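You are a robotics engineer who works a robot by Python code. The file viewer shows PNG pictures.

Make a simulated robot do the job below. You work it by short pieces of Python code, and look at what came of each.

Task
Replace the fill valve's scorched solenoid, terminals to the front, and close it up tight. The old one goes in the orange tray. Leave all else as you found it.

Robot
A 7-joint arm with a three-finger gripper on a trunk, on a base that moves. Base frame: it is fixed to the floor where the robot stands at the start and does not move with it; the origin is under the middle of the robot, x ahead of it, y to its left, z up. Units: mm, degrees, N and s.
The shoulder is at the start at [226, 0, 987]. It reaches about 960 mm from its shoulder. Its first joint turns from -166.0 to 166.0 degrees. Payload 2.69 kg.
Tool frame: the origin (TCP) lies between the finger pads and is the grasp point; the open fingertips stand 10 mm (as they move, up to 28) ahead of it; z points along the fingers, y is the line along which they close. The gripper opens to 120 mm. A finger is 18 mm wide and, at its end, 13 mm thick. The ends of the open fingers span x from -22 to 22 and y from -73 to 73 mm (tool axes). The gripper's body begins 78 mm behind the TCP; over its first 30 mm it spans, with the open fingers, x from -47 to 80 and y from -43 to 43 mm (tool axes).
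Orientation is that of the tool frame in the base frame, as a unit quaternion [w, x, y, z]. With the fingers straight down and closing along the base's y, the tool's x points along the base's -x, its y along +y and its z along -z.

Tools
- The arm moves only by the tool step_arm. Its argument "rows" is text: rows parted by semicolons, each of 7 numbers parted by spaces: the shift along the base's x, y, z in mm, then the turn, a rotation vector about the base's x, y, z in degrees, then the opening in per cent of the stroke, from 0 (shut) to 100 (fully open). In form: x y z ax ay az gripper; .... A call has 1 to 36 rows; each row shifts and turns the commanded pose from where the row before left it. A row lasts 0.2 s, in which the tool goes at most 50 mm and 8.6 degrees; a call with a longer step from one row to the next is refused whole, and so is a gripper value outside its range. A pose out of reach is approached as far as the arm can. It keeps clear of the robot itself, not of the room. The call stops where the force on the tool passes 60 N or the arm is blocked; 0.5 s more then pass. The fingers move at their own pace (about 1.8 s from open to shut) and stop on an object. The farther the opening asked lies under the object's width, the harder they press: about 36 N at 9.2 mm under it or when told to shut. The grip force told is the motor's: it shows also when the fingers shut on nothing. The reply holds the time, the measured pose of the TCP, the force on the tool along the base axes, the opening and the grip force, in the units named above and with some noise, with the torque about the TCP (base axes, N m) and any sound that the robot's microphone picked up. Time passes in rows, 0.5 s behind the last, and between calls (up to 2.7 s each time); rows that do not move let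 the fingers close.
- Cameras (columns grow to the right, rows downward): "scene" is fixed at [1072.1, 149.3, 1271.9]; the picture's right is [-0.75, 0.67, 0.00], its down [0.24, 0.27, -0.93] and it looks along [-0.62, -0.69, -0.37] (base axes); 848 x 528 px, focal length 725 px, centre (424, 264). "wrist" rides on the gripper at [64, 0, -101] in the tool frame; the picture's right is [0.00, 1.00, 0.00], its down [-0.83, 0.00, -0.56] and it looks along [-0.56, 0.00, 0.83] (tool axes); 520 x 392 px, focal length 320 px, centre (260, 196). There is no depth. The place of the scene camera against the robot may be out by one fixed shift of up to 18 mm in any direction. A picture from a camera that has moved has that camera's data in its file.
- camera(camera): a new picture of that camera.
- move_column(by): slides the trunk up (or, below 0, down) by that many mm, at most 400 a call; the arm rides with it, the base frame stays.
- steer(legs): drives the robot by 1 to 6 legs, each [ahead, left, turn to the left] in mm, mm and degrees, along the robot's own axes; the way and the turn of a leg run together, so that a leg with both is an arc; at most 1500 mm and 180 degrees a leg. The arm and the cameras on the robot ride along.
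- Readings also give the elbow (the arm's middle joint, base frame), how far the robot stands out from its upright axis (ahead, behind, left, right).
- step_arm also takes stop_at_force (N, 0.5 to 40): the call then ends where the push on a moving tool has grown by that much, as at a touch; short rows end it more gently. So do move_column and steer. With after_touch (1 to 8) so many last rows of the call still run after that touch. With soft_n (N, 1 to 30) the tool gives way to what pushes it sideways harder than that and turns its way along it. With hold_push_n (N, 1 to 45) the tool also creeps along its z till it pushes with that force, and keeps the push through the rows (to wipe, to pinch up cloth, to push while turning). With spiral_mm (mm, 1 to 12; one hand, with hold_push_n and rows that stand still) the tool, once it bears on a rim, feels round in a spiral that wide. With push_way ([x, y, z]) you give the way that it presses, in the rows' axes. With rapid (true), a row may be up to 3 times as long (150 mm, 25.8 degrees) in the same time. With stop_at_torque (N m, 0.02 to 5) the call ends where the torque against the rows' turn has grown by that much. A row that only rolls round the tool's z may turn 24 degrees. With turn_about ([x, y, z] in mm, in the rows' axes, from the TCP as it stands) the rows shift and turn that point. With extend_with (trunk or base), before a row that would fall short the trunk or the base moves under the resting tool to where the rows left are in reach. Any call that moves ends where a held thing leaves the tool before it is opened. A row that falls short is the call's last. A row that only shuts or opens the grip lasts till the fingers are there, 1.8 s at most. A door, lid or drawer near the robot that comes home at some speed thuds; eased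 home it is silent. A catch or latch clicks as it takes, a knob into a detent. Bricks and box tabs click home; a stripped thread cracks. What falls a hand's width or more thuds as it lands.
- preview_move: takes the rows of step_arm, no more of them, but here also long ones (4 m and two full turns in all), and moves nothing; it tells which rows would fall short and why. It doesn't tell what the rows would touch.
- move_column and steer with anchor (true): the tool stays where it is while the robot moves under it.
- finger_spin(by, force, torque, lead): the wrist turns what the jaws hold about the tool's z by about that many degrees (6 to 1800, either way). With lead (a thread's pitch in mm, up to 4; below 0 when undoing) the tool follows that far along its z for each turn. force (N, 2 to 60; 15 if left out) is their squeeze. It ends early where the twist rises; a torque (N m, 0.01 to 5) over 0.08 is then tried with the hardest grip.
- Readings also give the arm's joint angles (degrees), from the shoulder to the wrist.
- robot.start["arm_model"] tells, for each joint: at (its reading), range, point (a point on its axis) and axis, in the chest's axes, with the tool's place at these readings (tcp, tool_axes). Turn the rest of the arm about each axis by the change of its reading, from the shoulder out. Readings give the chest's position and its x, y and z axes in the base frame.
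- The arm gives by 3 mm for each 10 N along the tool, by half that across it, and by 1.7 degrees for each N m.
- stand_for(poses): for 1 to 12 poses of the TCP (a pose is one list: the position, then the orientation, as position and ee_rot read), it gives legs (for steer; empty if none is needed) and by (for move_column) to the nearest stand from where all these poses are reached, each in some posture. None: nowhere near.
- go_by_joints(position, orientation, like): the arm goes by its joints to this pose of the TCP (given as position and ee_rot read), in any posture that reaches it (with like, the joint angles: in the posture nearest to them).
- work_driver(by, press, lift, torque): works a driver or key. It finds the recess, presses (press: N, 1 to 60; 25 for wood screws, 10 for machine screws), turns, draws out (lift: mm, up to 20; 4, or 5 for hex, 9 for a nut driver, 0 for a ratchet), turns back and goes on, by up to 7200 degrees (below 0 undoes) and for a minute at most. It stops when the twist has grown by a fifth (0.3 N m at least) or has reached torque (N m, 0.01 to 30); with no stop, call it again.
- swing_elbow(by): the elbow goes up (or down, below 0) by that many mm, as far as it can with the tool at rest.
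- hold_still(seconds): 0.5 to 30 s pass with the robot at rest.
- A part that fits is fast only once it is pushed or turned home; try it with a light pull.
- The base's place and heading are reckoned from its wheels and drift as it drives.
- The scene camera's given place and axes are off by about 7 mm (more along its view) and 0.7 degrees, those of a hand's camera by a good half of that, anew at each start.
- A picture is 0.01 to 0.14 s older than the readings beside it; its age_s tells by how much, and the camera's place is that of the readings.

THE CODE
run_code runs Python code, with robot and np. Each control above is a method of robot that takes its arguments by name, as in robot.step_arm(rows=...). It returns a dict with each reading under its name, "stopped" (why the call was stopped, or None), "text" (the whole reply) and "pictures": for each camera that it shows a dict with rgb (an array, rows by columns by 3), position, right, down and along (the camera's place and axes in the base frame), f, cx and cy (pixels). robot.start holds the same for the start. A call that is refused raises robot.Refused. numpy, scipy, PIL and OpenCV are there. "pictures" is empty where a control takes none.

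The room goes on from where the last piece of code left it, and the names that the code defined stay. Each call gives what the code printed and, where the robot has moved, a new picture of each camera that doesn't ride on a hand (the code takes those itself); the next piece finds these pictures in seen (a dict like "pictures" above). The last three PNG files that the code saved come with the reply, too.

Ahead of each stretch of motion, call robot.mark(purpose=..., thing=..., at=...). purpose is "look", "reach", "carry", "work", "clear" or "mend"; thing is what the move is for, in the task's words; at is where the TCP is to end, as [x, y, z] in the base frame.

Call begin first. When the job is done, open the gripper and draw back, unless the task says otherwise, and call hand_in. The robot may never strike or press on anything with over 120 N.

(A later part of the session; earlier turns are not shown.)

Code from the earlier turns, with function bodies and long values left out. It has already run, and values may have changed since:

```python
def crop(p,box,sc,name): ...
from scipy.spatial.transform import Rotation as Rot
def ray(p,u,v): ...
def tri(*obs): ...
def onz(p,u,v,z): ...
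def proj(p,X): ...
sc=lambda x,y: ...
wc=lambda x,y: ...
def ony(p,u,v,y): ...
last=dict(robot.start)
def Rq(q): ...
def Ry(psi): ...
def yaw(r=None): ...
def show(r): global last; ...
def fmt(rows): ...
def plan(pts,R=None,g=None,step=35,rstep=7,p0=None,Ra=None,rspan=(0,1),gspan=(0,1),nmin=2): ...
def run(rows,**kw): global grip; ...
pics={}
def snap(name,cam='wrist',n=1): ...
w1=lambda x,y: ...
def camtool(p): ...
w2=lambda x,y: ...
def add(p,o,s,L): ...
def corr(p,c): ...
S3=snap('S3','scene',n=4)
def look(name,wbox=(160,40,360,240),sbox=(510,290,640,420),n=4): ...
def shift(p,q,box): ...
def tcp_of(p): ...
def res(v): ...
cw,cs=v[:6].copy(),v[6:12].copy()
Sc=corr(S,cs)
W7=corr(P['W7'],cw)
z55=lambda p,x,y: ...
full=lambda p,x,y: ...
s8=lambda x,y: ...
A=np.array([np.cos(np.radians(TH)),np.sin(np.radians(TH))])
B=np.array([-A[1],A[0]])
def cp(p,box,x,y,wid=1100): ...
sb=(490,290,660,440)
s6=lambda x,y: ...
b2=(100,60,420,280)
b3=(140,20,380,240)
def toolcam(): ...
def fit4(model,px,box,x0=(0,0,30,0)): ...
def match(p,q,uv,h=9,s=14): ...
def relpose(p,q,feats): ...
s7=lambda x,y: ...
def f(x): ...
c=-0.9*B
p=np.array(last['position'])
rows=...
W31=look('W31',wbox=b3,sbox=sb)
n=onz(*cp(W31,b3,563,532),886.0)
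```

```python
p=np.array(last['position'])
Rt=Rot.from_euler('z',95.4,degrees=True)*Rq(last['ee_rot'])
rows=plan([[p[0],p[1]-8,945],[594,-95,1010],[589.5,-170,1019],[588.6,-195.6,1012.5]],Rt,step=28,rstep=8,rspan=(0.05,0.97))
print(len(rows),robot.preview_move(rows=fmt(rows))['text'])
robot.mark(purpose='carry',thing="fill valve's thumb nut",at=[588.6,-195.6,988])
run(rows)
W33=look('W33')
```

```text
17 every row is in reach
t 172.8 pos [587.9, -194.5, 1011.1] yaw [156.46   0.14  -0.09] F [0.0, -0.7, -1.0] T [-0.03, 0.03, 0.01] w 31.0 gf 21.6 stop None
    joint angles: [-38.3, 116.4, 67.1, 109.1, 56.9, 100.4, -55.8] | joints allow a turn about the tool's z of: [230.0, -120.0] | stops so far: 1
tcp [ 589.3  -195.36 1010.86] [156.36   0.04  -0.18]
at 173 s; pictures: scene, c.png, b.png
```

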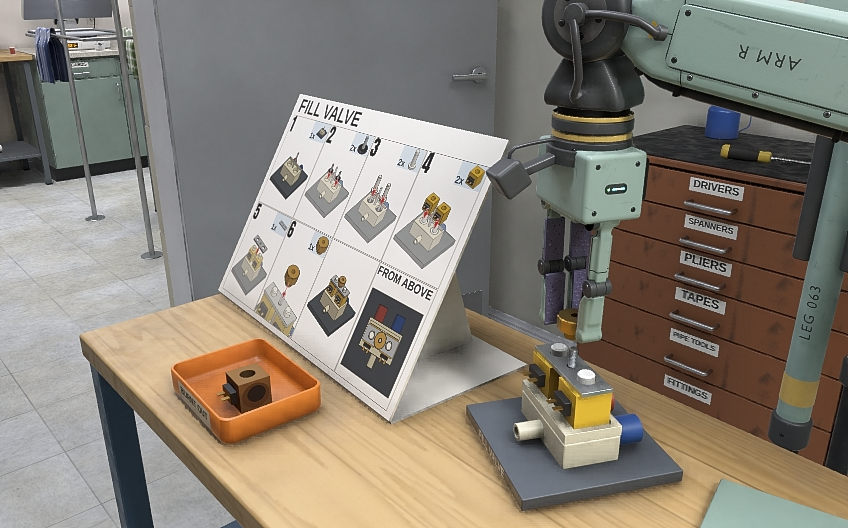

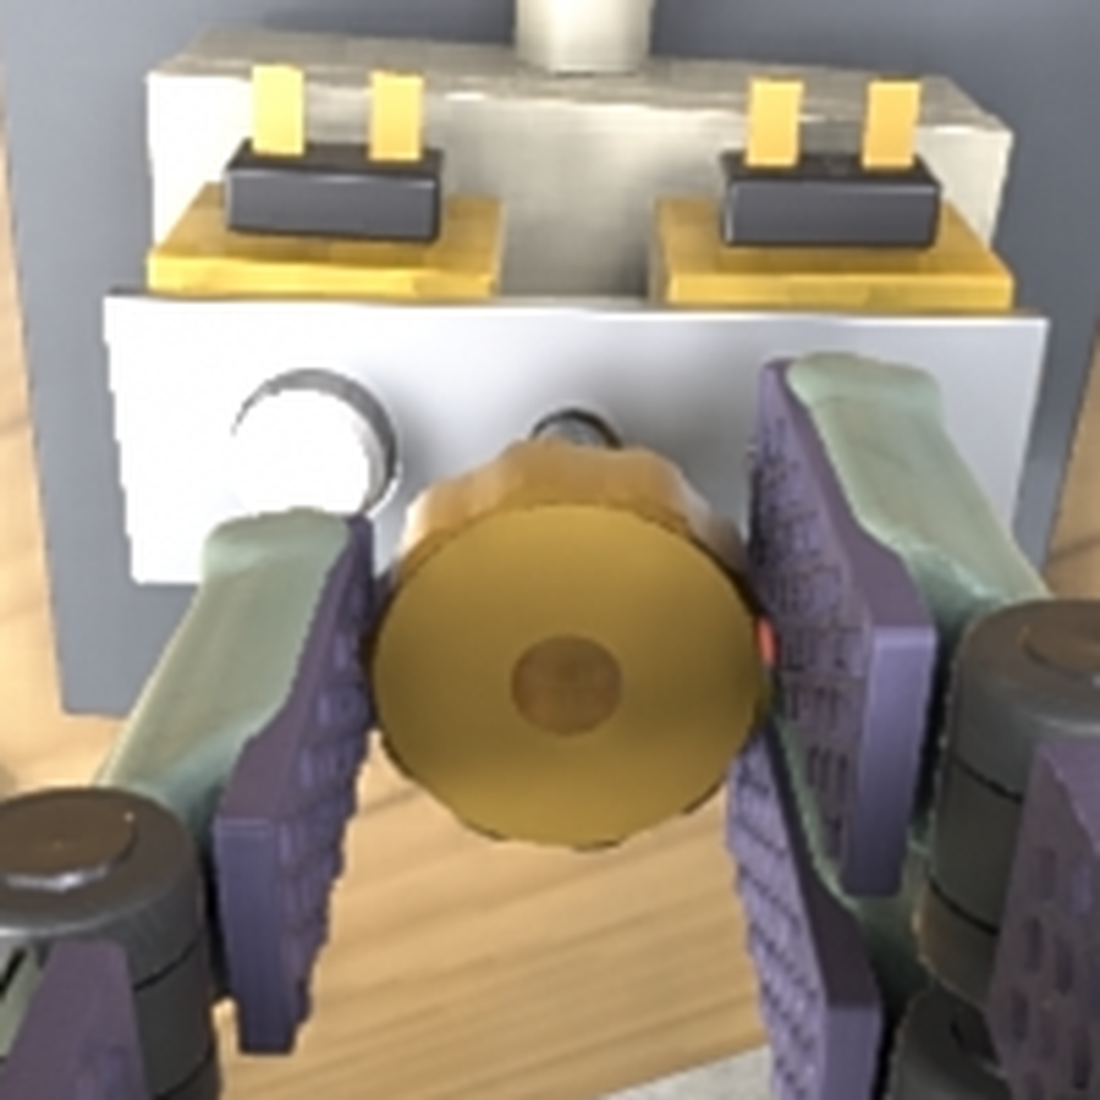

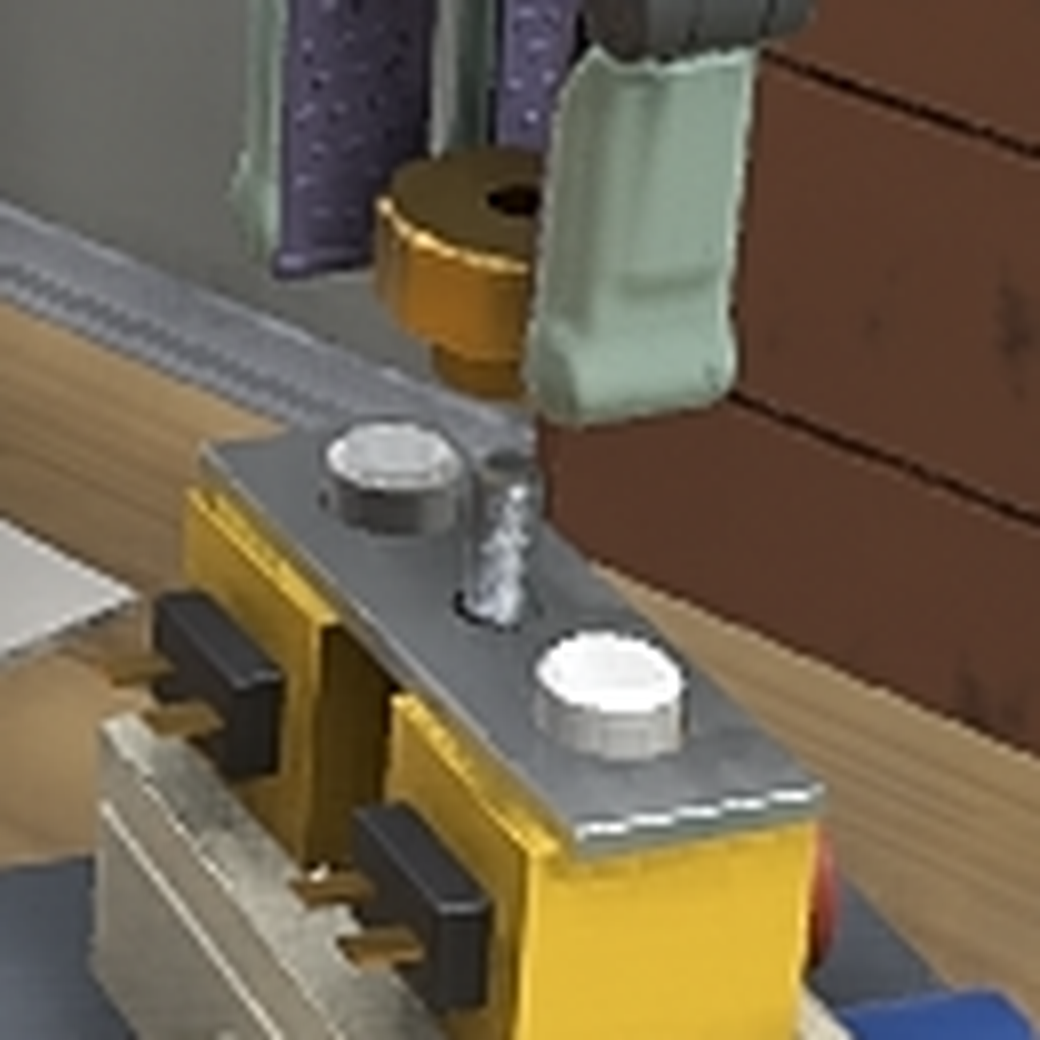

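```python
b0=(160,40,360,240)
ft=[(cp(None,b0,x,y)[1:],z) for x,y,z in [(126,44,910),(1005,103,910),(760,50,925),(883,55,925),(712,218,931),(925,222,931),(1002,250,941),(52,690,873),(652,250,941)]]
d,x=relpose(W7,W33,ft);print(d.round(2),x.round(2),'a,b',d[:2]@A,d[:2]@B)
def moved(q,x):
    c=dict(q);Rr=Rot.from_rotvec(x[3:],degrees=True)
    c['position']=q['tcp']+Rr.apply(q['position']-q['tcp'])+x[:3]
    for k in('right','down','along'):c[k]=Rr.apply(q[k])
    return c
W33c=moved(W33,x)
n7=tri(z55(W7,567,681),s8(531,204));n33=tri(z55(W33c,567,685),s8(525,200));print(n7,n33)
W6=corr(pics['W6'],cw);d6,x6=relpose(W7,W6,[ft[i] for i in (0,1,2,3)]);print(x6)
n6=tri(z55(moved(W6,x6),567,679),s8(513,406));print('engaged',n6)
for nm,n in (('W7',n7),('engaged',n6)):
    e=(n[0]-n33[0])[:2];print(nm,e@A,e@B)
print('stud lateral',(onz(*z55(W33c,574,440),947)-n33[0])[:2]@A,(onz(*z55(W7,554,420),947)-n7[0])[:2]@A)
print('scene lateral px',proj(Sc,[*n33[0][:2],963.3]),s8(510,467)[1:])
crop(pics['W33'],(240,100,290,135),16,'a.png')
```

```text
resid [-0.6  0.5  0.3  0.6  0.1  0.7 -0.3 -0.1 -1.   0.3  0.6  1.1  0.6 -2.7  0.2  0.3  0.3 -0.4  0.5  0.5  1.   0.2 -0.1  1.3]
[1.76 1.17 0.01] [ 0.25 -0.22  1.96  0.05  0.05  0.1 ] a,b 1.834568754206437 -1.0511761172498069
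(array([ 587.1, -197.4,  994.8]), [0.2, 0.2]) (array([ 589.5, -196.5,  996.3]), [0.3, 0.3])
resid [ -1.7   0.5 -28.2  -1.9 -25.3  -0.2  52.9   1.7   4.7  -2.5  -2.2   0.3  -3.2   6.4]
[ 0.51691506 -4.81299366  9.58194623  0.47241791 -0.24844772 -0.21774419]
engaged (array([ 584.3, -198.6,  969.4]), [0.8, 0.8])
W7 -1.8808809512571694 1.7413462743514931
engaged -4.209306533992731 3.705636045658903
stud lateral -1.1605659887210118 1.032966302295684
scene lateral px [572.62847527 349.18255979] (573.75, 348.375)
at 173 s; pictures: a.png
```

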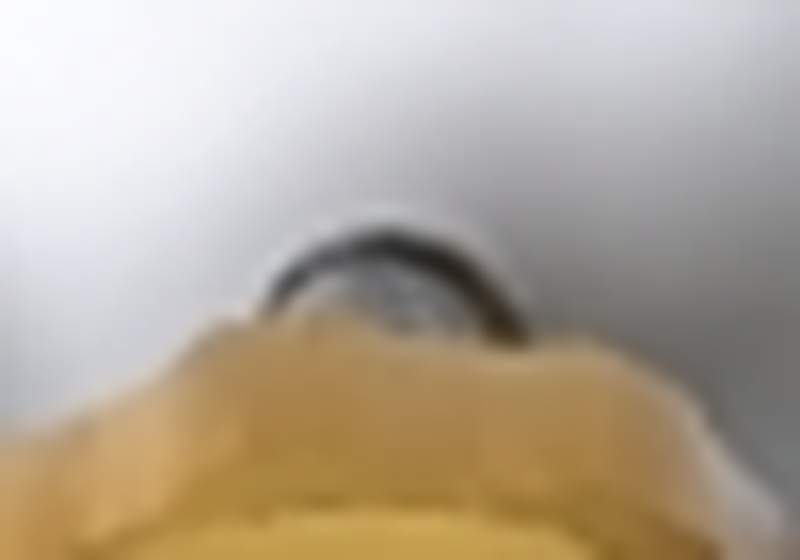

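```python
c=-1.05*A+1.45*B
rows=[[*c,-2,0,0,0,20]]+[[0,0,-2,0,0,0,20]]*9+[[0,0,-1,0,0,0,20]]*8
run(rows,stop_at_force=4)
W34=look('W34')
```

```text
t 175.0 pos [586.4, -193.6, 1000.0] yaw [156.35   0.05  -0.22] F [0.7, 0.0, 0.6] T [-0.01, -0.02, 0.03] w 31.0 gf 21.0 stop stopped in row 9: the force on the tool changed by as much as was asked; the commanded pose now lies on the row's line, as far along as the tool got
    joint angles: [-38.7, 115.7, 67.8, 111.0, 57.6, 99.1, -56.4] | joints allow a turn about the tool's z of: [230.0, -120.0] | stops so far: 1 | stopped in row 9: the force on the tool changed by as much as was asked; the commanded pose now lies on the row's line, as far along as the tool got
tcp [ 586.73 -195.08  999.26] [156.29   0.04  -0.18]
at 175 s; pictures: scene, c.png, b.png
```

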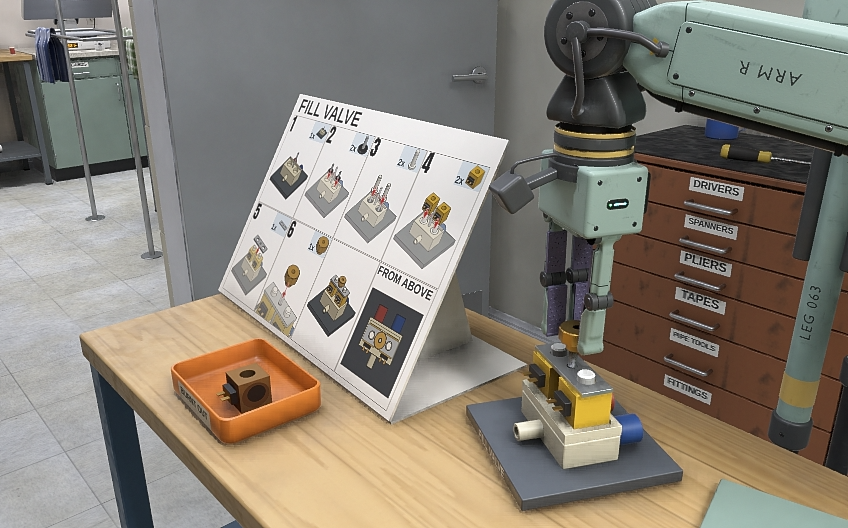

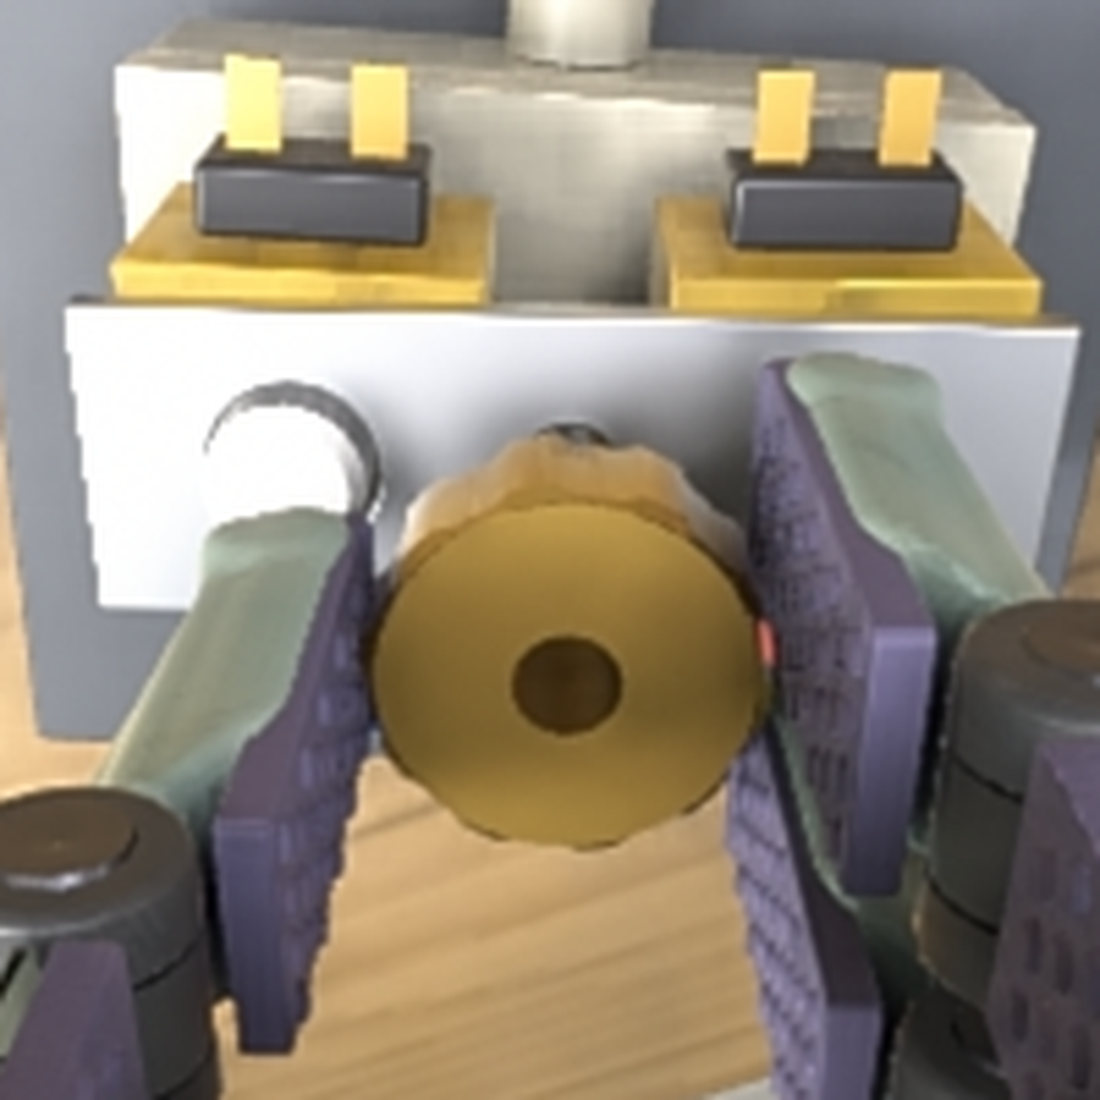

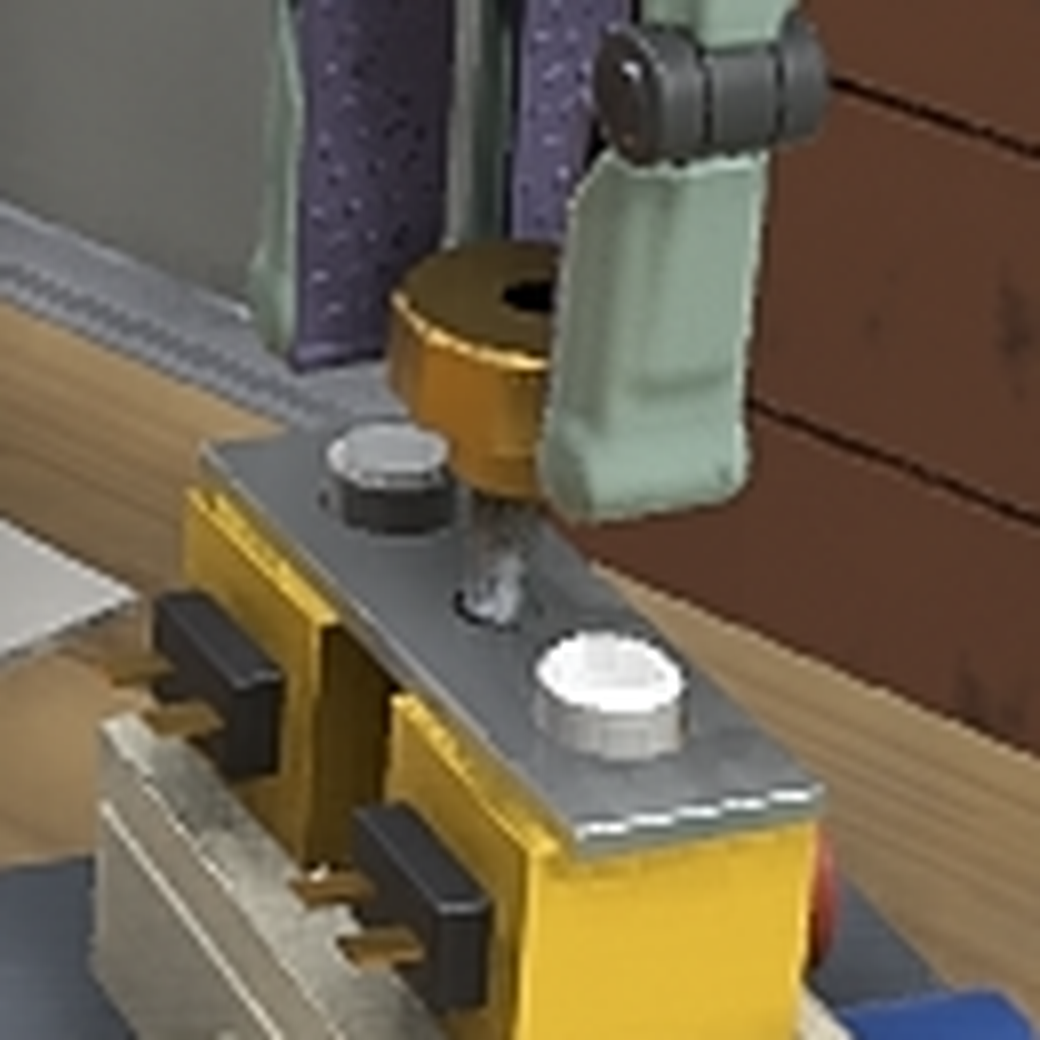

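```python
c=-0.5*A-1.45*B
rows=[[*c,0.3,0,0,0,20]]+[[0,0,-1.2,0,0,0,20]]*13
run(rows,stop_at_force=5)
W35=look('W35')
```

```text
t 178.5 pos [586.8, -195.3, 986.6] yaw [156.35   0.14  -0.09] F [-0.4, 0.5, 0.6] T [0.04, -0.01, 0.01] w 31.0 gf 21.3 stop stopped in row 14: the force on the tool changed by as much as was asked; the commanded pose now lies on the row's line, as far along as the tool got
    joint angles: [-38.6, 114.9, 69.1, 112.0, 58.8, 98.0, -56.6] | joints allow a turn about the tool's z of: [230.0, -120.0] | stops so far: 1 | stopped in row 14: the force on the tool changed by as much as was asked; the commanded pose now lies on the row's line, as far along as the tool got
tcp [ 587.4  -195.72  987.11] [156.23   0.19  -0.18]
at 178 s; pictures: scene, c.png, b.png
```

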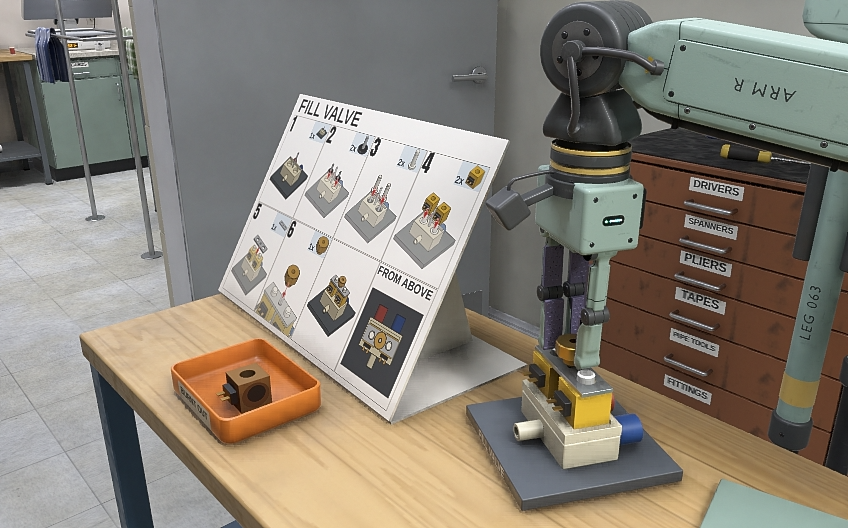

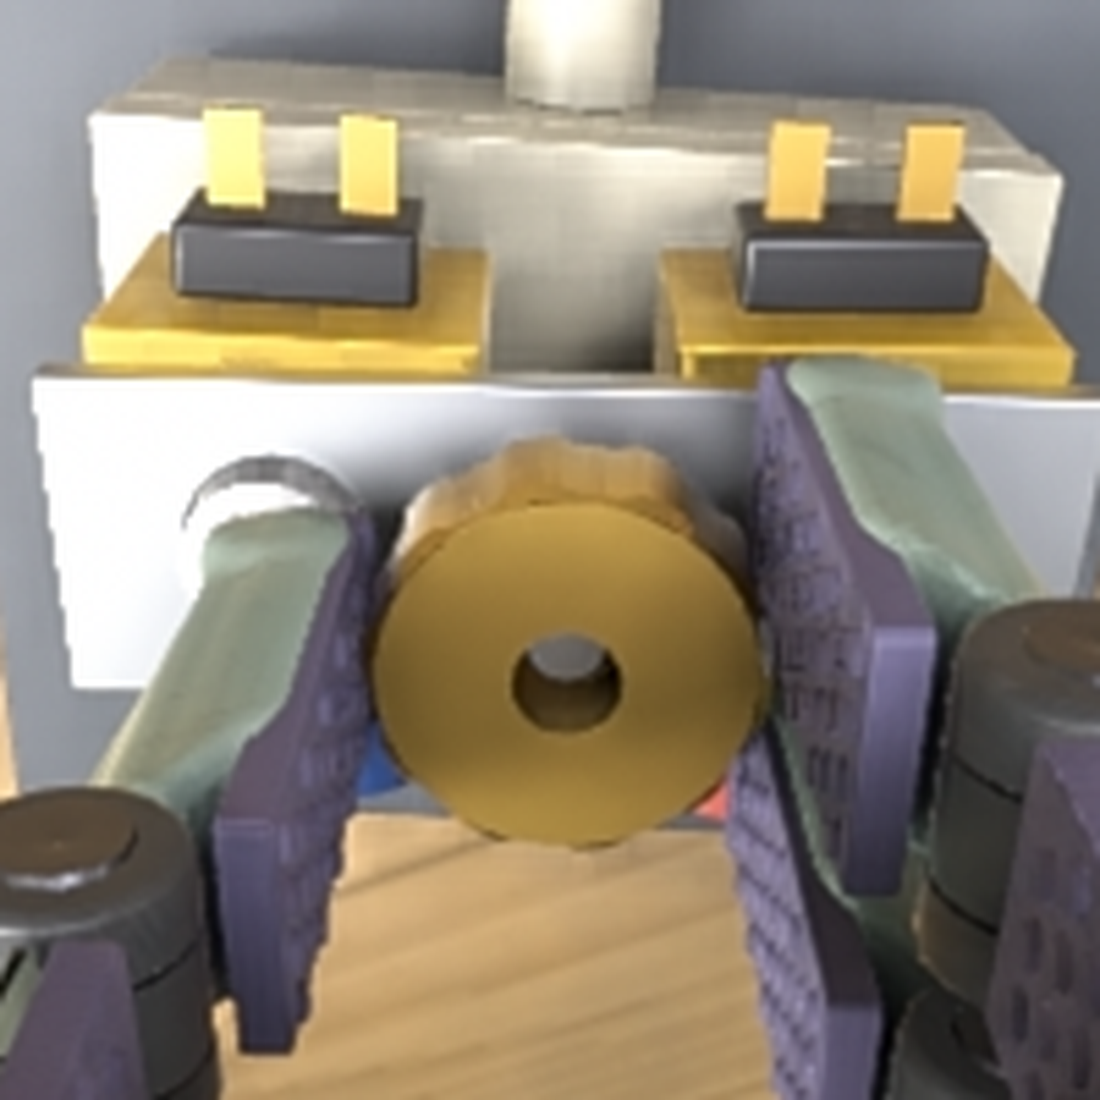

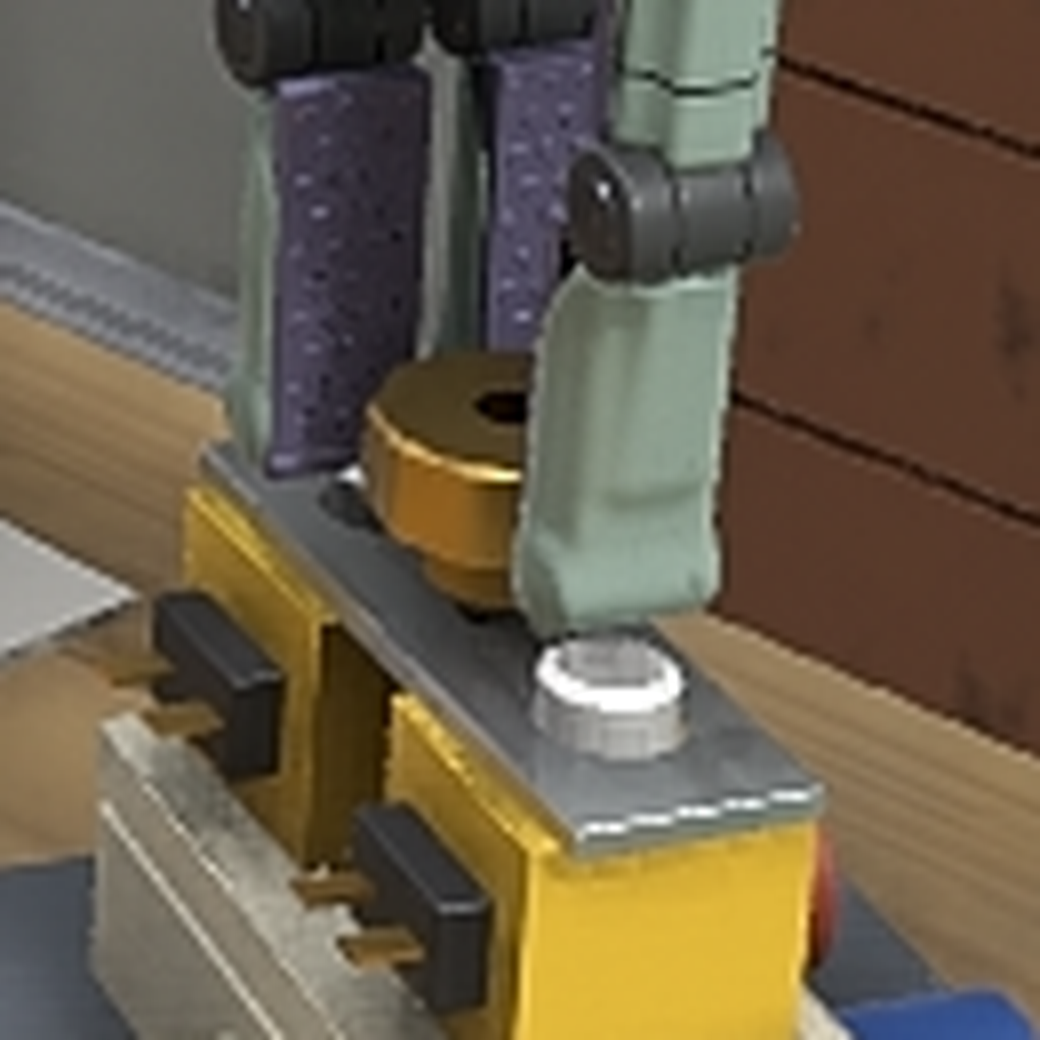

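```python
robot.mark(purpose='work',thing="fill valve's thumb nut",at=[588,-195.6,982.5])
show(robot.finger_spin(by=360,force=15,torque=0.3,lead=1.25))
W36=look('W36')
```

```text
t 190.4 pos [587.5, -197.1, 985.2] yaw [-23.77  -0.18   0.31] F [-0.4, 0.2, -0.5] T [0.0, -0.01, -0.02] w 45.8 gf 0.1 stop None
    mean force: [0.09, -0.13, 0.01] | joint angles: [-29.8, 98.3, 59.2, 111.9, 69.3, 114.8, 114.9] | stops so far: 1 | fingers rolled: 360.0 | strokes: 3
tcp [ 588.01 -197.76  985.27] [-23.77  -0.08   0.25]
at 190 s; pictures: scene, c.png, b.png
```

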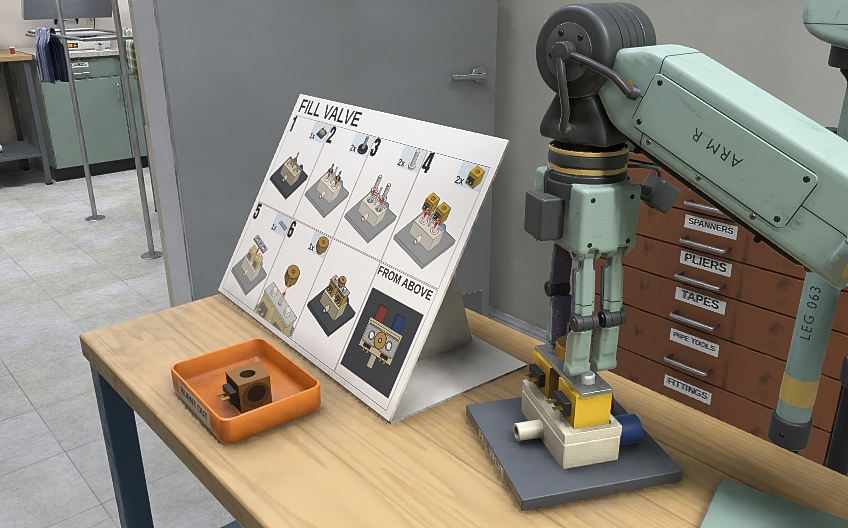

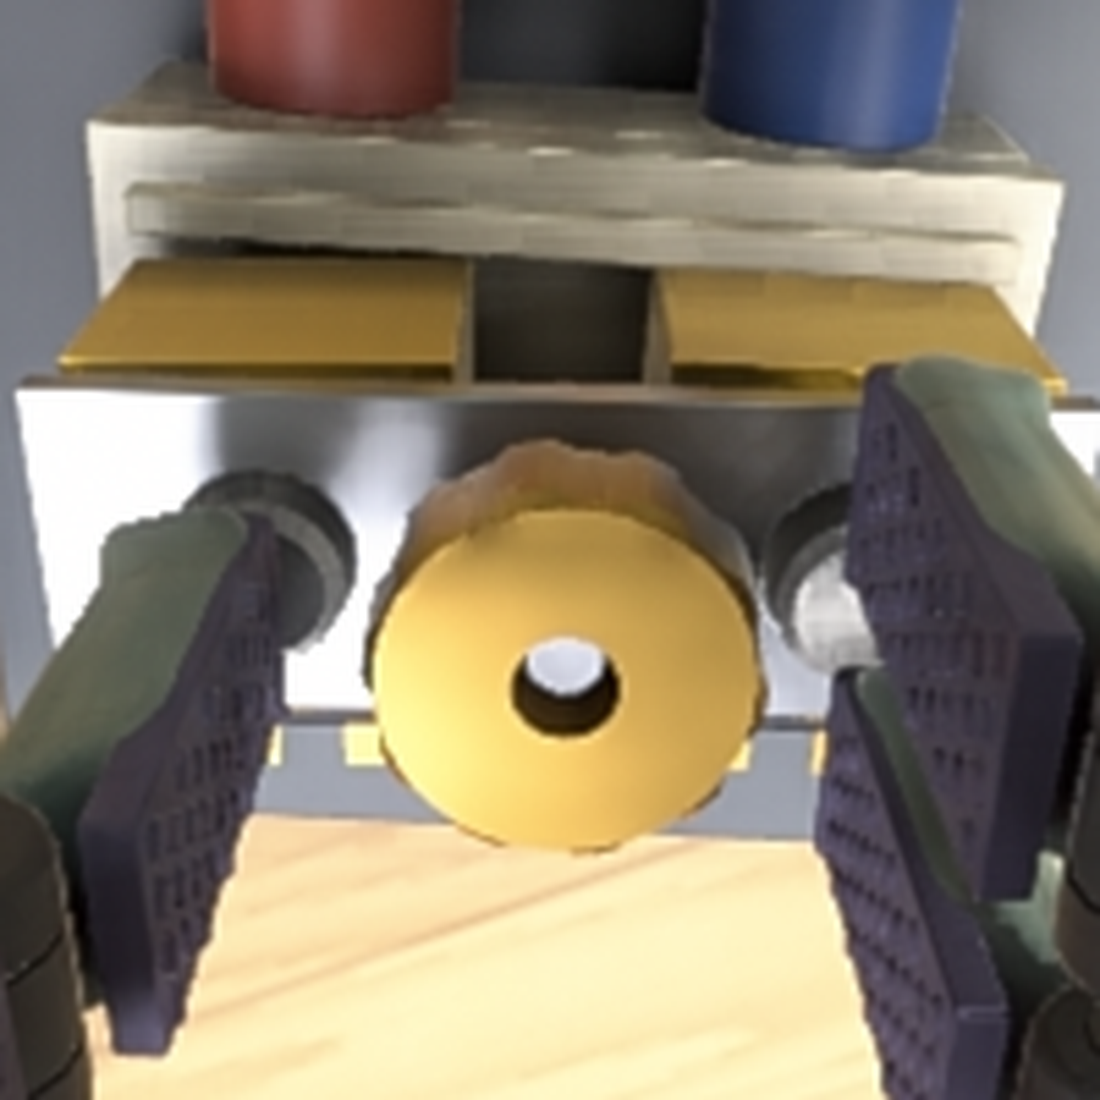

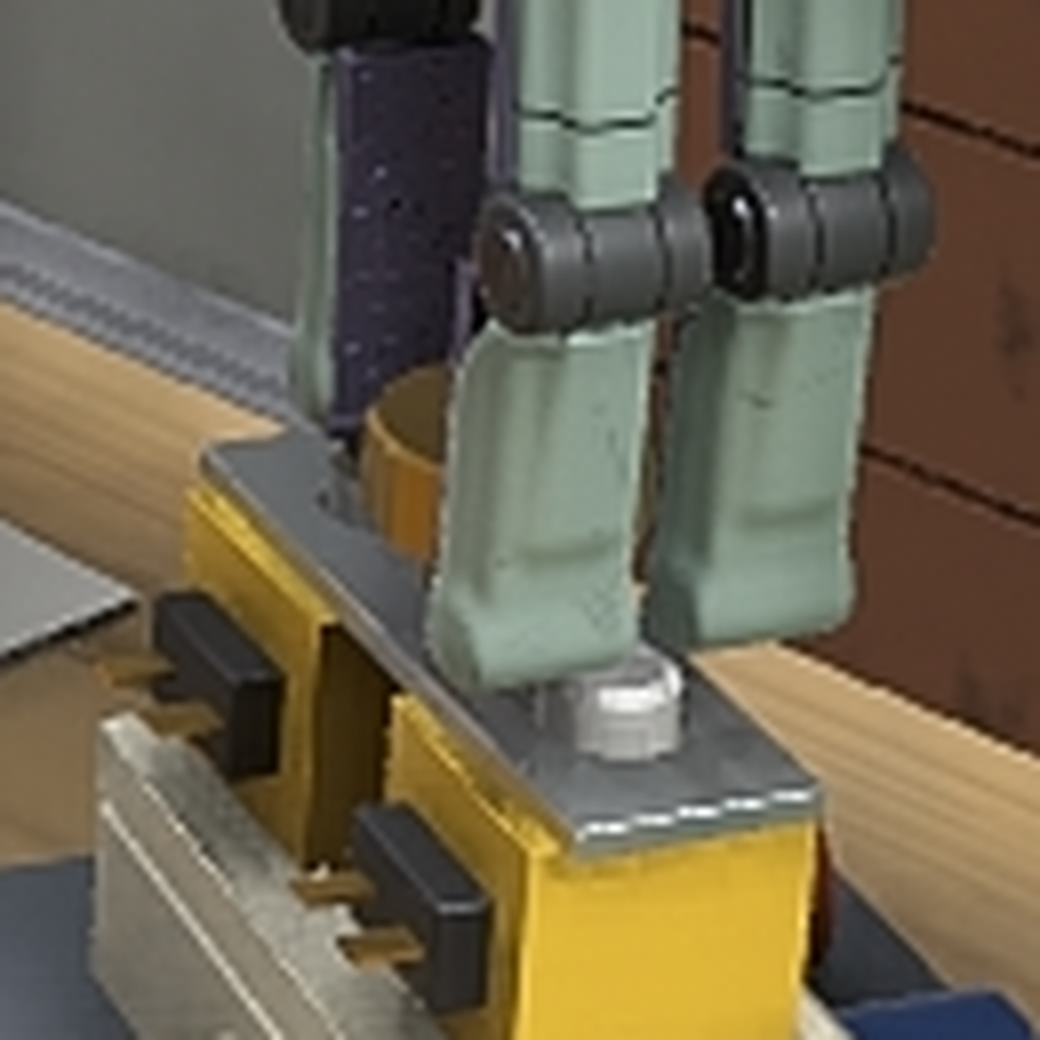

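```python
robot.mark(purpose='work',thing="fill valve's thumb nut",at=[588,-196.5,982])
show(robot.finger_spin(by=1400,force=15,torque=0.5,lead=1.05));print(last['elbow'])
W37=look('W37')
for bxx in [(458,398,478,418),(512,492,532,514),(672,462,692,486)]: print(shift(S3,pics['W37s'],bxx))
```

```text
t 249.7 pos [586.7, -195.5, 982.8] yaw [-178.97    0.46    0.34] F [-0.2, 0.1, -0.7] T [0.01, -0.02, -0.01] w 45.9 gf 0.0 stop None
    mean force: [-0.12, 0.53, -0.07] | joint angles: [-37.5, 113.6, 69.1, 111.8, 59.7, 99.3, -82.2] | stops so far: 1 | fingers rolled: 985.0 | strokes: 12
[506.2, 148.0, 1146.6]
tcp [ 587.74 -197.92  982.43] [-179.04    0.38    0.26]
[-0.06  0.02]
[0.14 0.03]
[0.02 0.11]
at 250 s; pictures: scene, c.png, b.png
```

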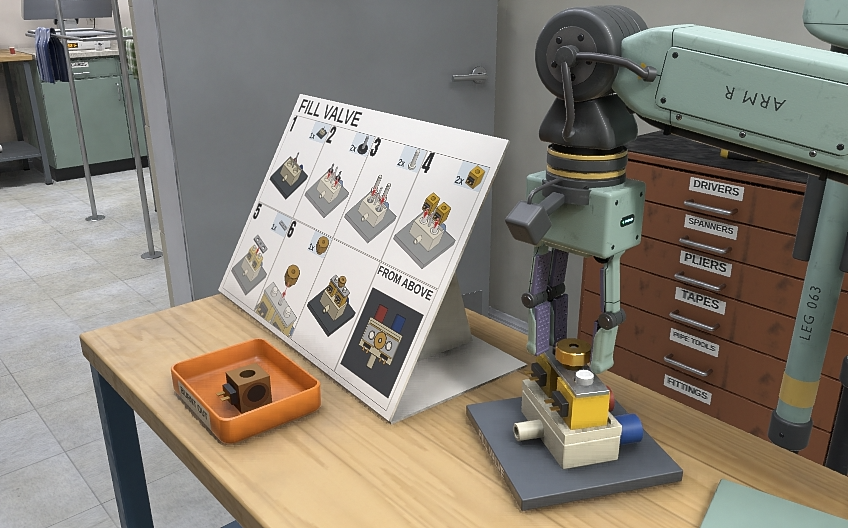

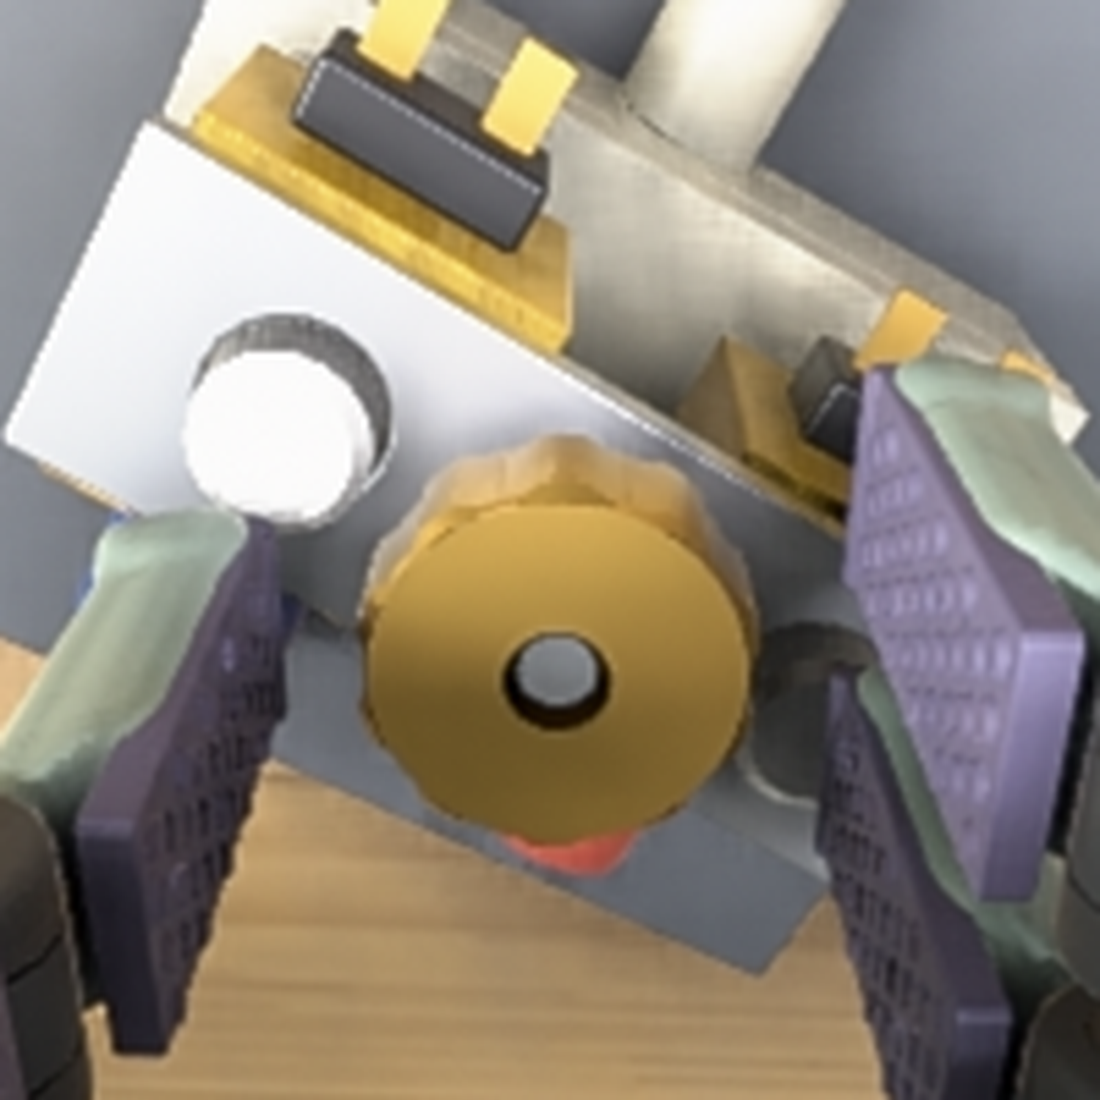

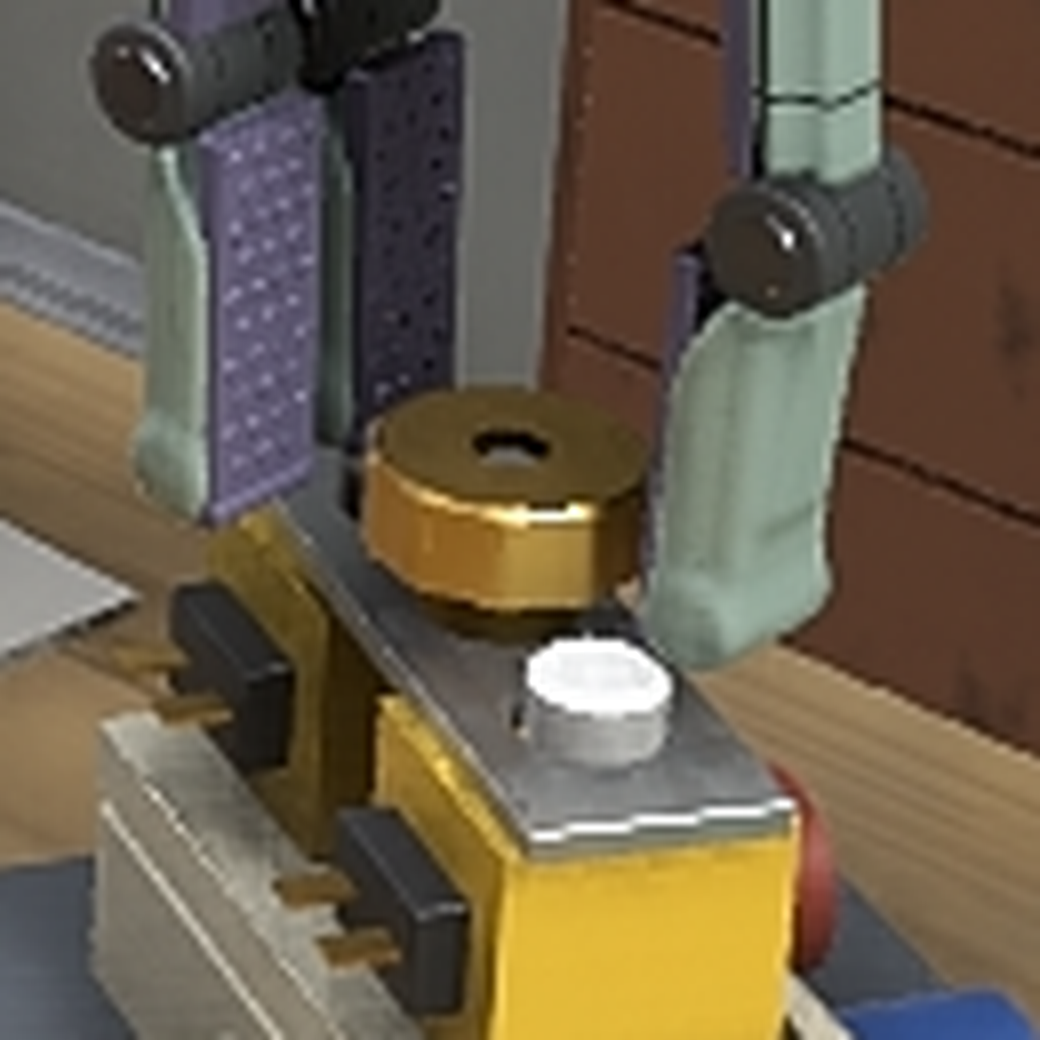

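```python
show(robot.finger_spin(by=360,force=15,torque=0.5,lead=1.05))
W38=look('W38')
for bxx in [(458,398,478,418),(512,492,532,514),(672,462,692,486),(565,341,583,351)]: print(shift(S3,pics['W38s'],bxx))
```

```text
t 260.4 pos [588.0, -197.7, 983.2] yaw [130.56   0.26   0.25] F [0.2, -0.5, -0.1] T [0.01, 0.01, 0.01] w 45.9 gf 0.1 stop the twist at the wrist rose to the torque asked for
    mean force: [-0.25, -0.26, -0.24] | joint angles: [-34.6, 107.3, 65.4, 111.8, 63.9, 105.3, -35.1] | stops so far: 1 | fingers rolled: 108.0 | strokes: 3 | stopped: the twist at the wrist rose to the torque asked for
tcp [ 589.67 -198.72  982.85] [130.6    0.16   0.28]
[ 0.04 -0.05]
[ 0.04 -0.03]
[ 0.06 -0.04]
Traceback (most recent call last):
  File "code55", line 4, in <module>
    for bxx in [(458,398,478,418),(512,492,532,514),(672,462,692,486),(565,341,583,351)]: print(shift(S3,pics['W38s'],bxx))
                                                                                                ~~~~~^^^^^^^^^^^^^^^^^^^^^
  File "code12", line 8, in shift
    cc,M=cv2.findTransformECC(a[y0:y1,x0:x1],b,M,cv2.MOTION_TRANSLATION,(3,100,1e-5),None,1)
         ~~~~~~~~~~~~~~~~~~~~^^^^^^^^^^^^^^^^^^^^^^^^^^^^^^^^^^^^^^^^^^^^^^^^^^^^^^^^^^^^^^^
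cv2.error: OpenCV(4.12.0) /io/opencv/modules/video/src/ecc.cpp:589: error: (-7:Iterations do not converge) The algorithm stopped before its convergence. The correlation is going to be minimized. Images may be uncorrelated or non-overlapped in function 'findTransformECC'
at 260 s; pictures: scene, c.png, b.png
```

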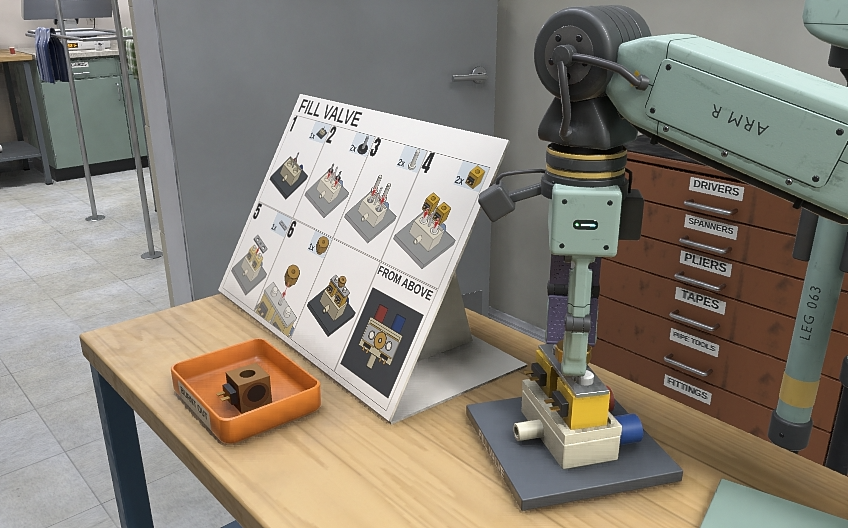

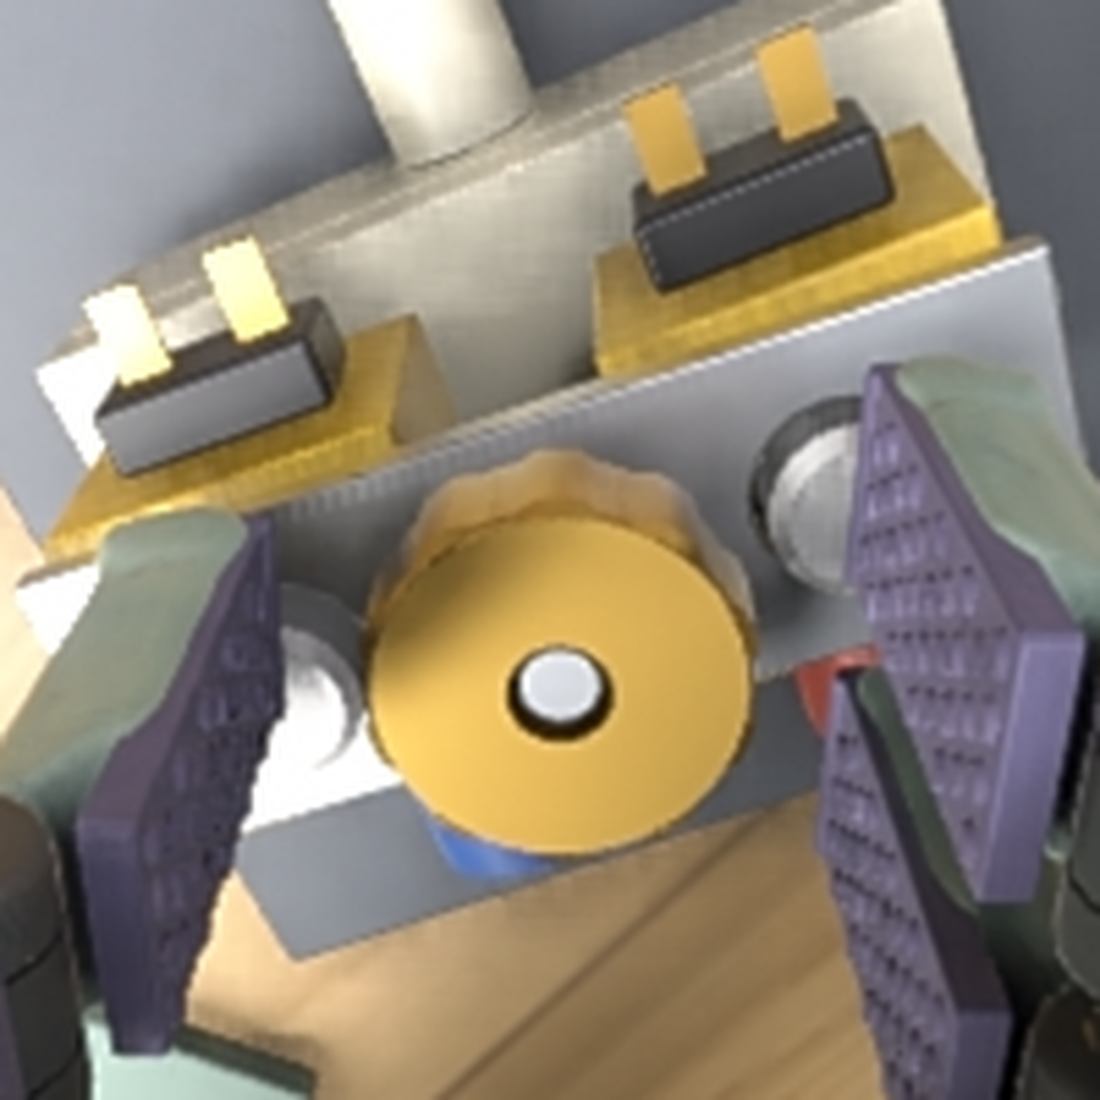

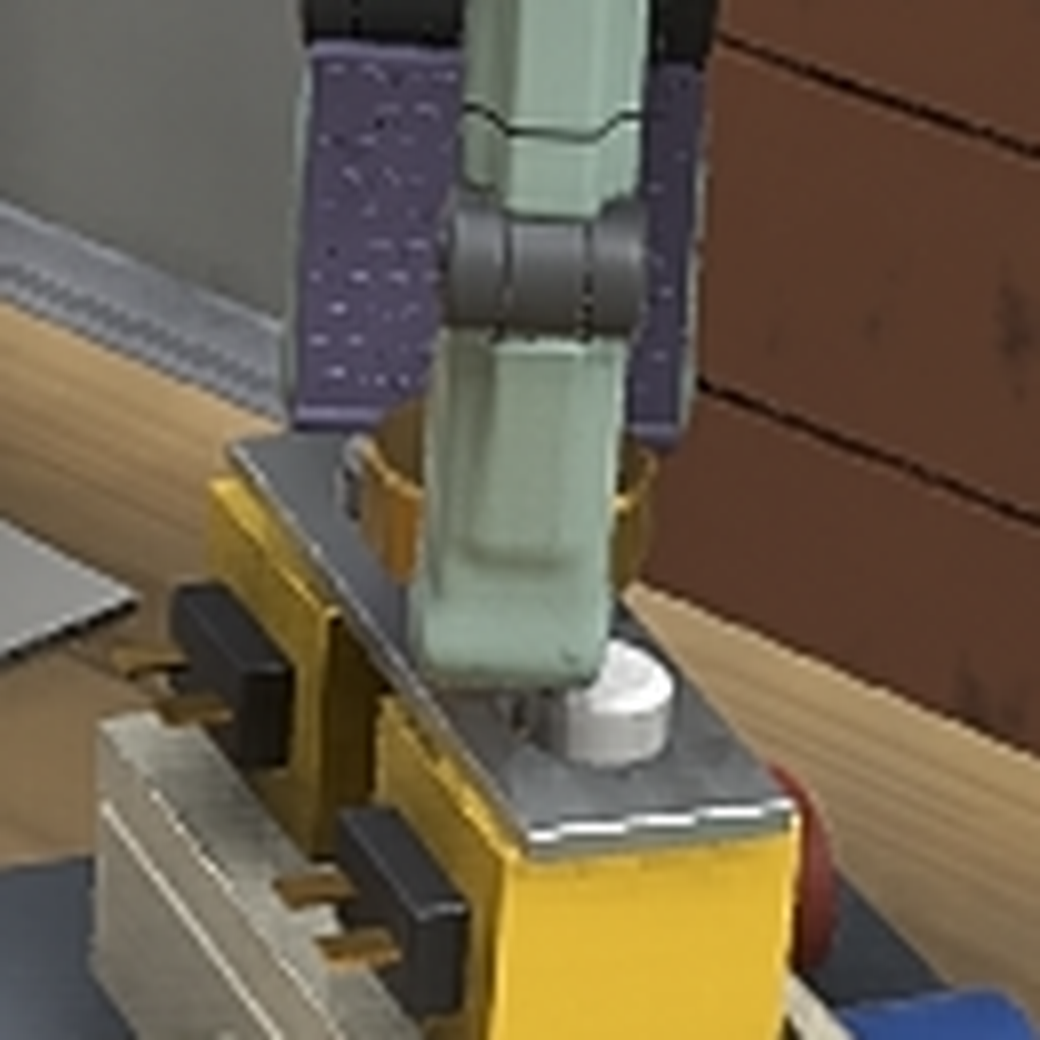

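```python
p=np.array(last['position'])
for tilt,z in ((15,1080),(12,1075),(8,1090),(0,1120)):
    Rt=Rot.from_euler('x',tilt,degrees=True)*Ry(90)
    rows=plan([[p[0],p[1]+2,1015],[590,-125,z]],Rt,g=100,step=25,rspan=(0.2,1),gspan=(0.15,1))
    print(tilt,z,len(rows),robot.preview_move(rows=fmt(rows))['text'])
```

```text
15 1080 10 would fall short: row 9, 10 (row 9: joint 2, 6 at its end (1 is at the shoulder); short by 9.0 mm and 4.0 degrees; another posture of the arm reaches the last pose; with extend_with the robot looks for a place from which the rows are in reach)
12 1075 10 every row is in reach
8 1090 10 every row is in reach
0 1120 10 every row is in reach
at 260 s; pictures: scene
```

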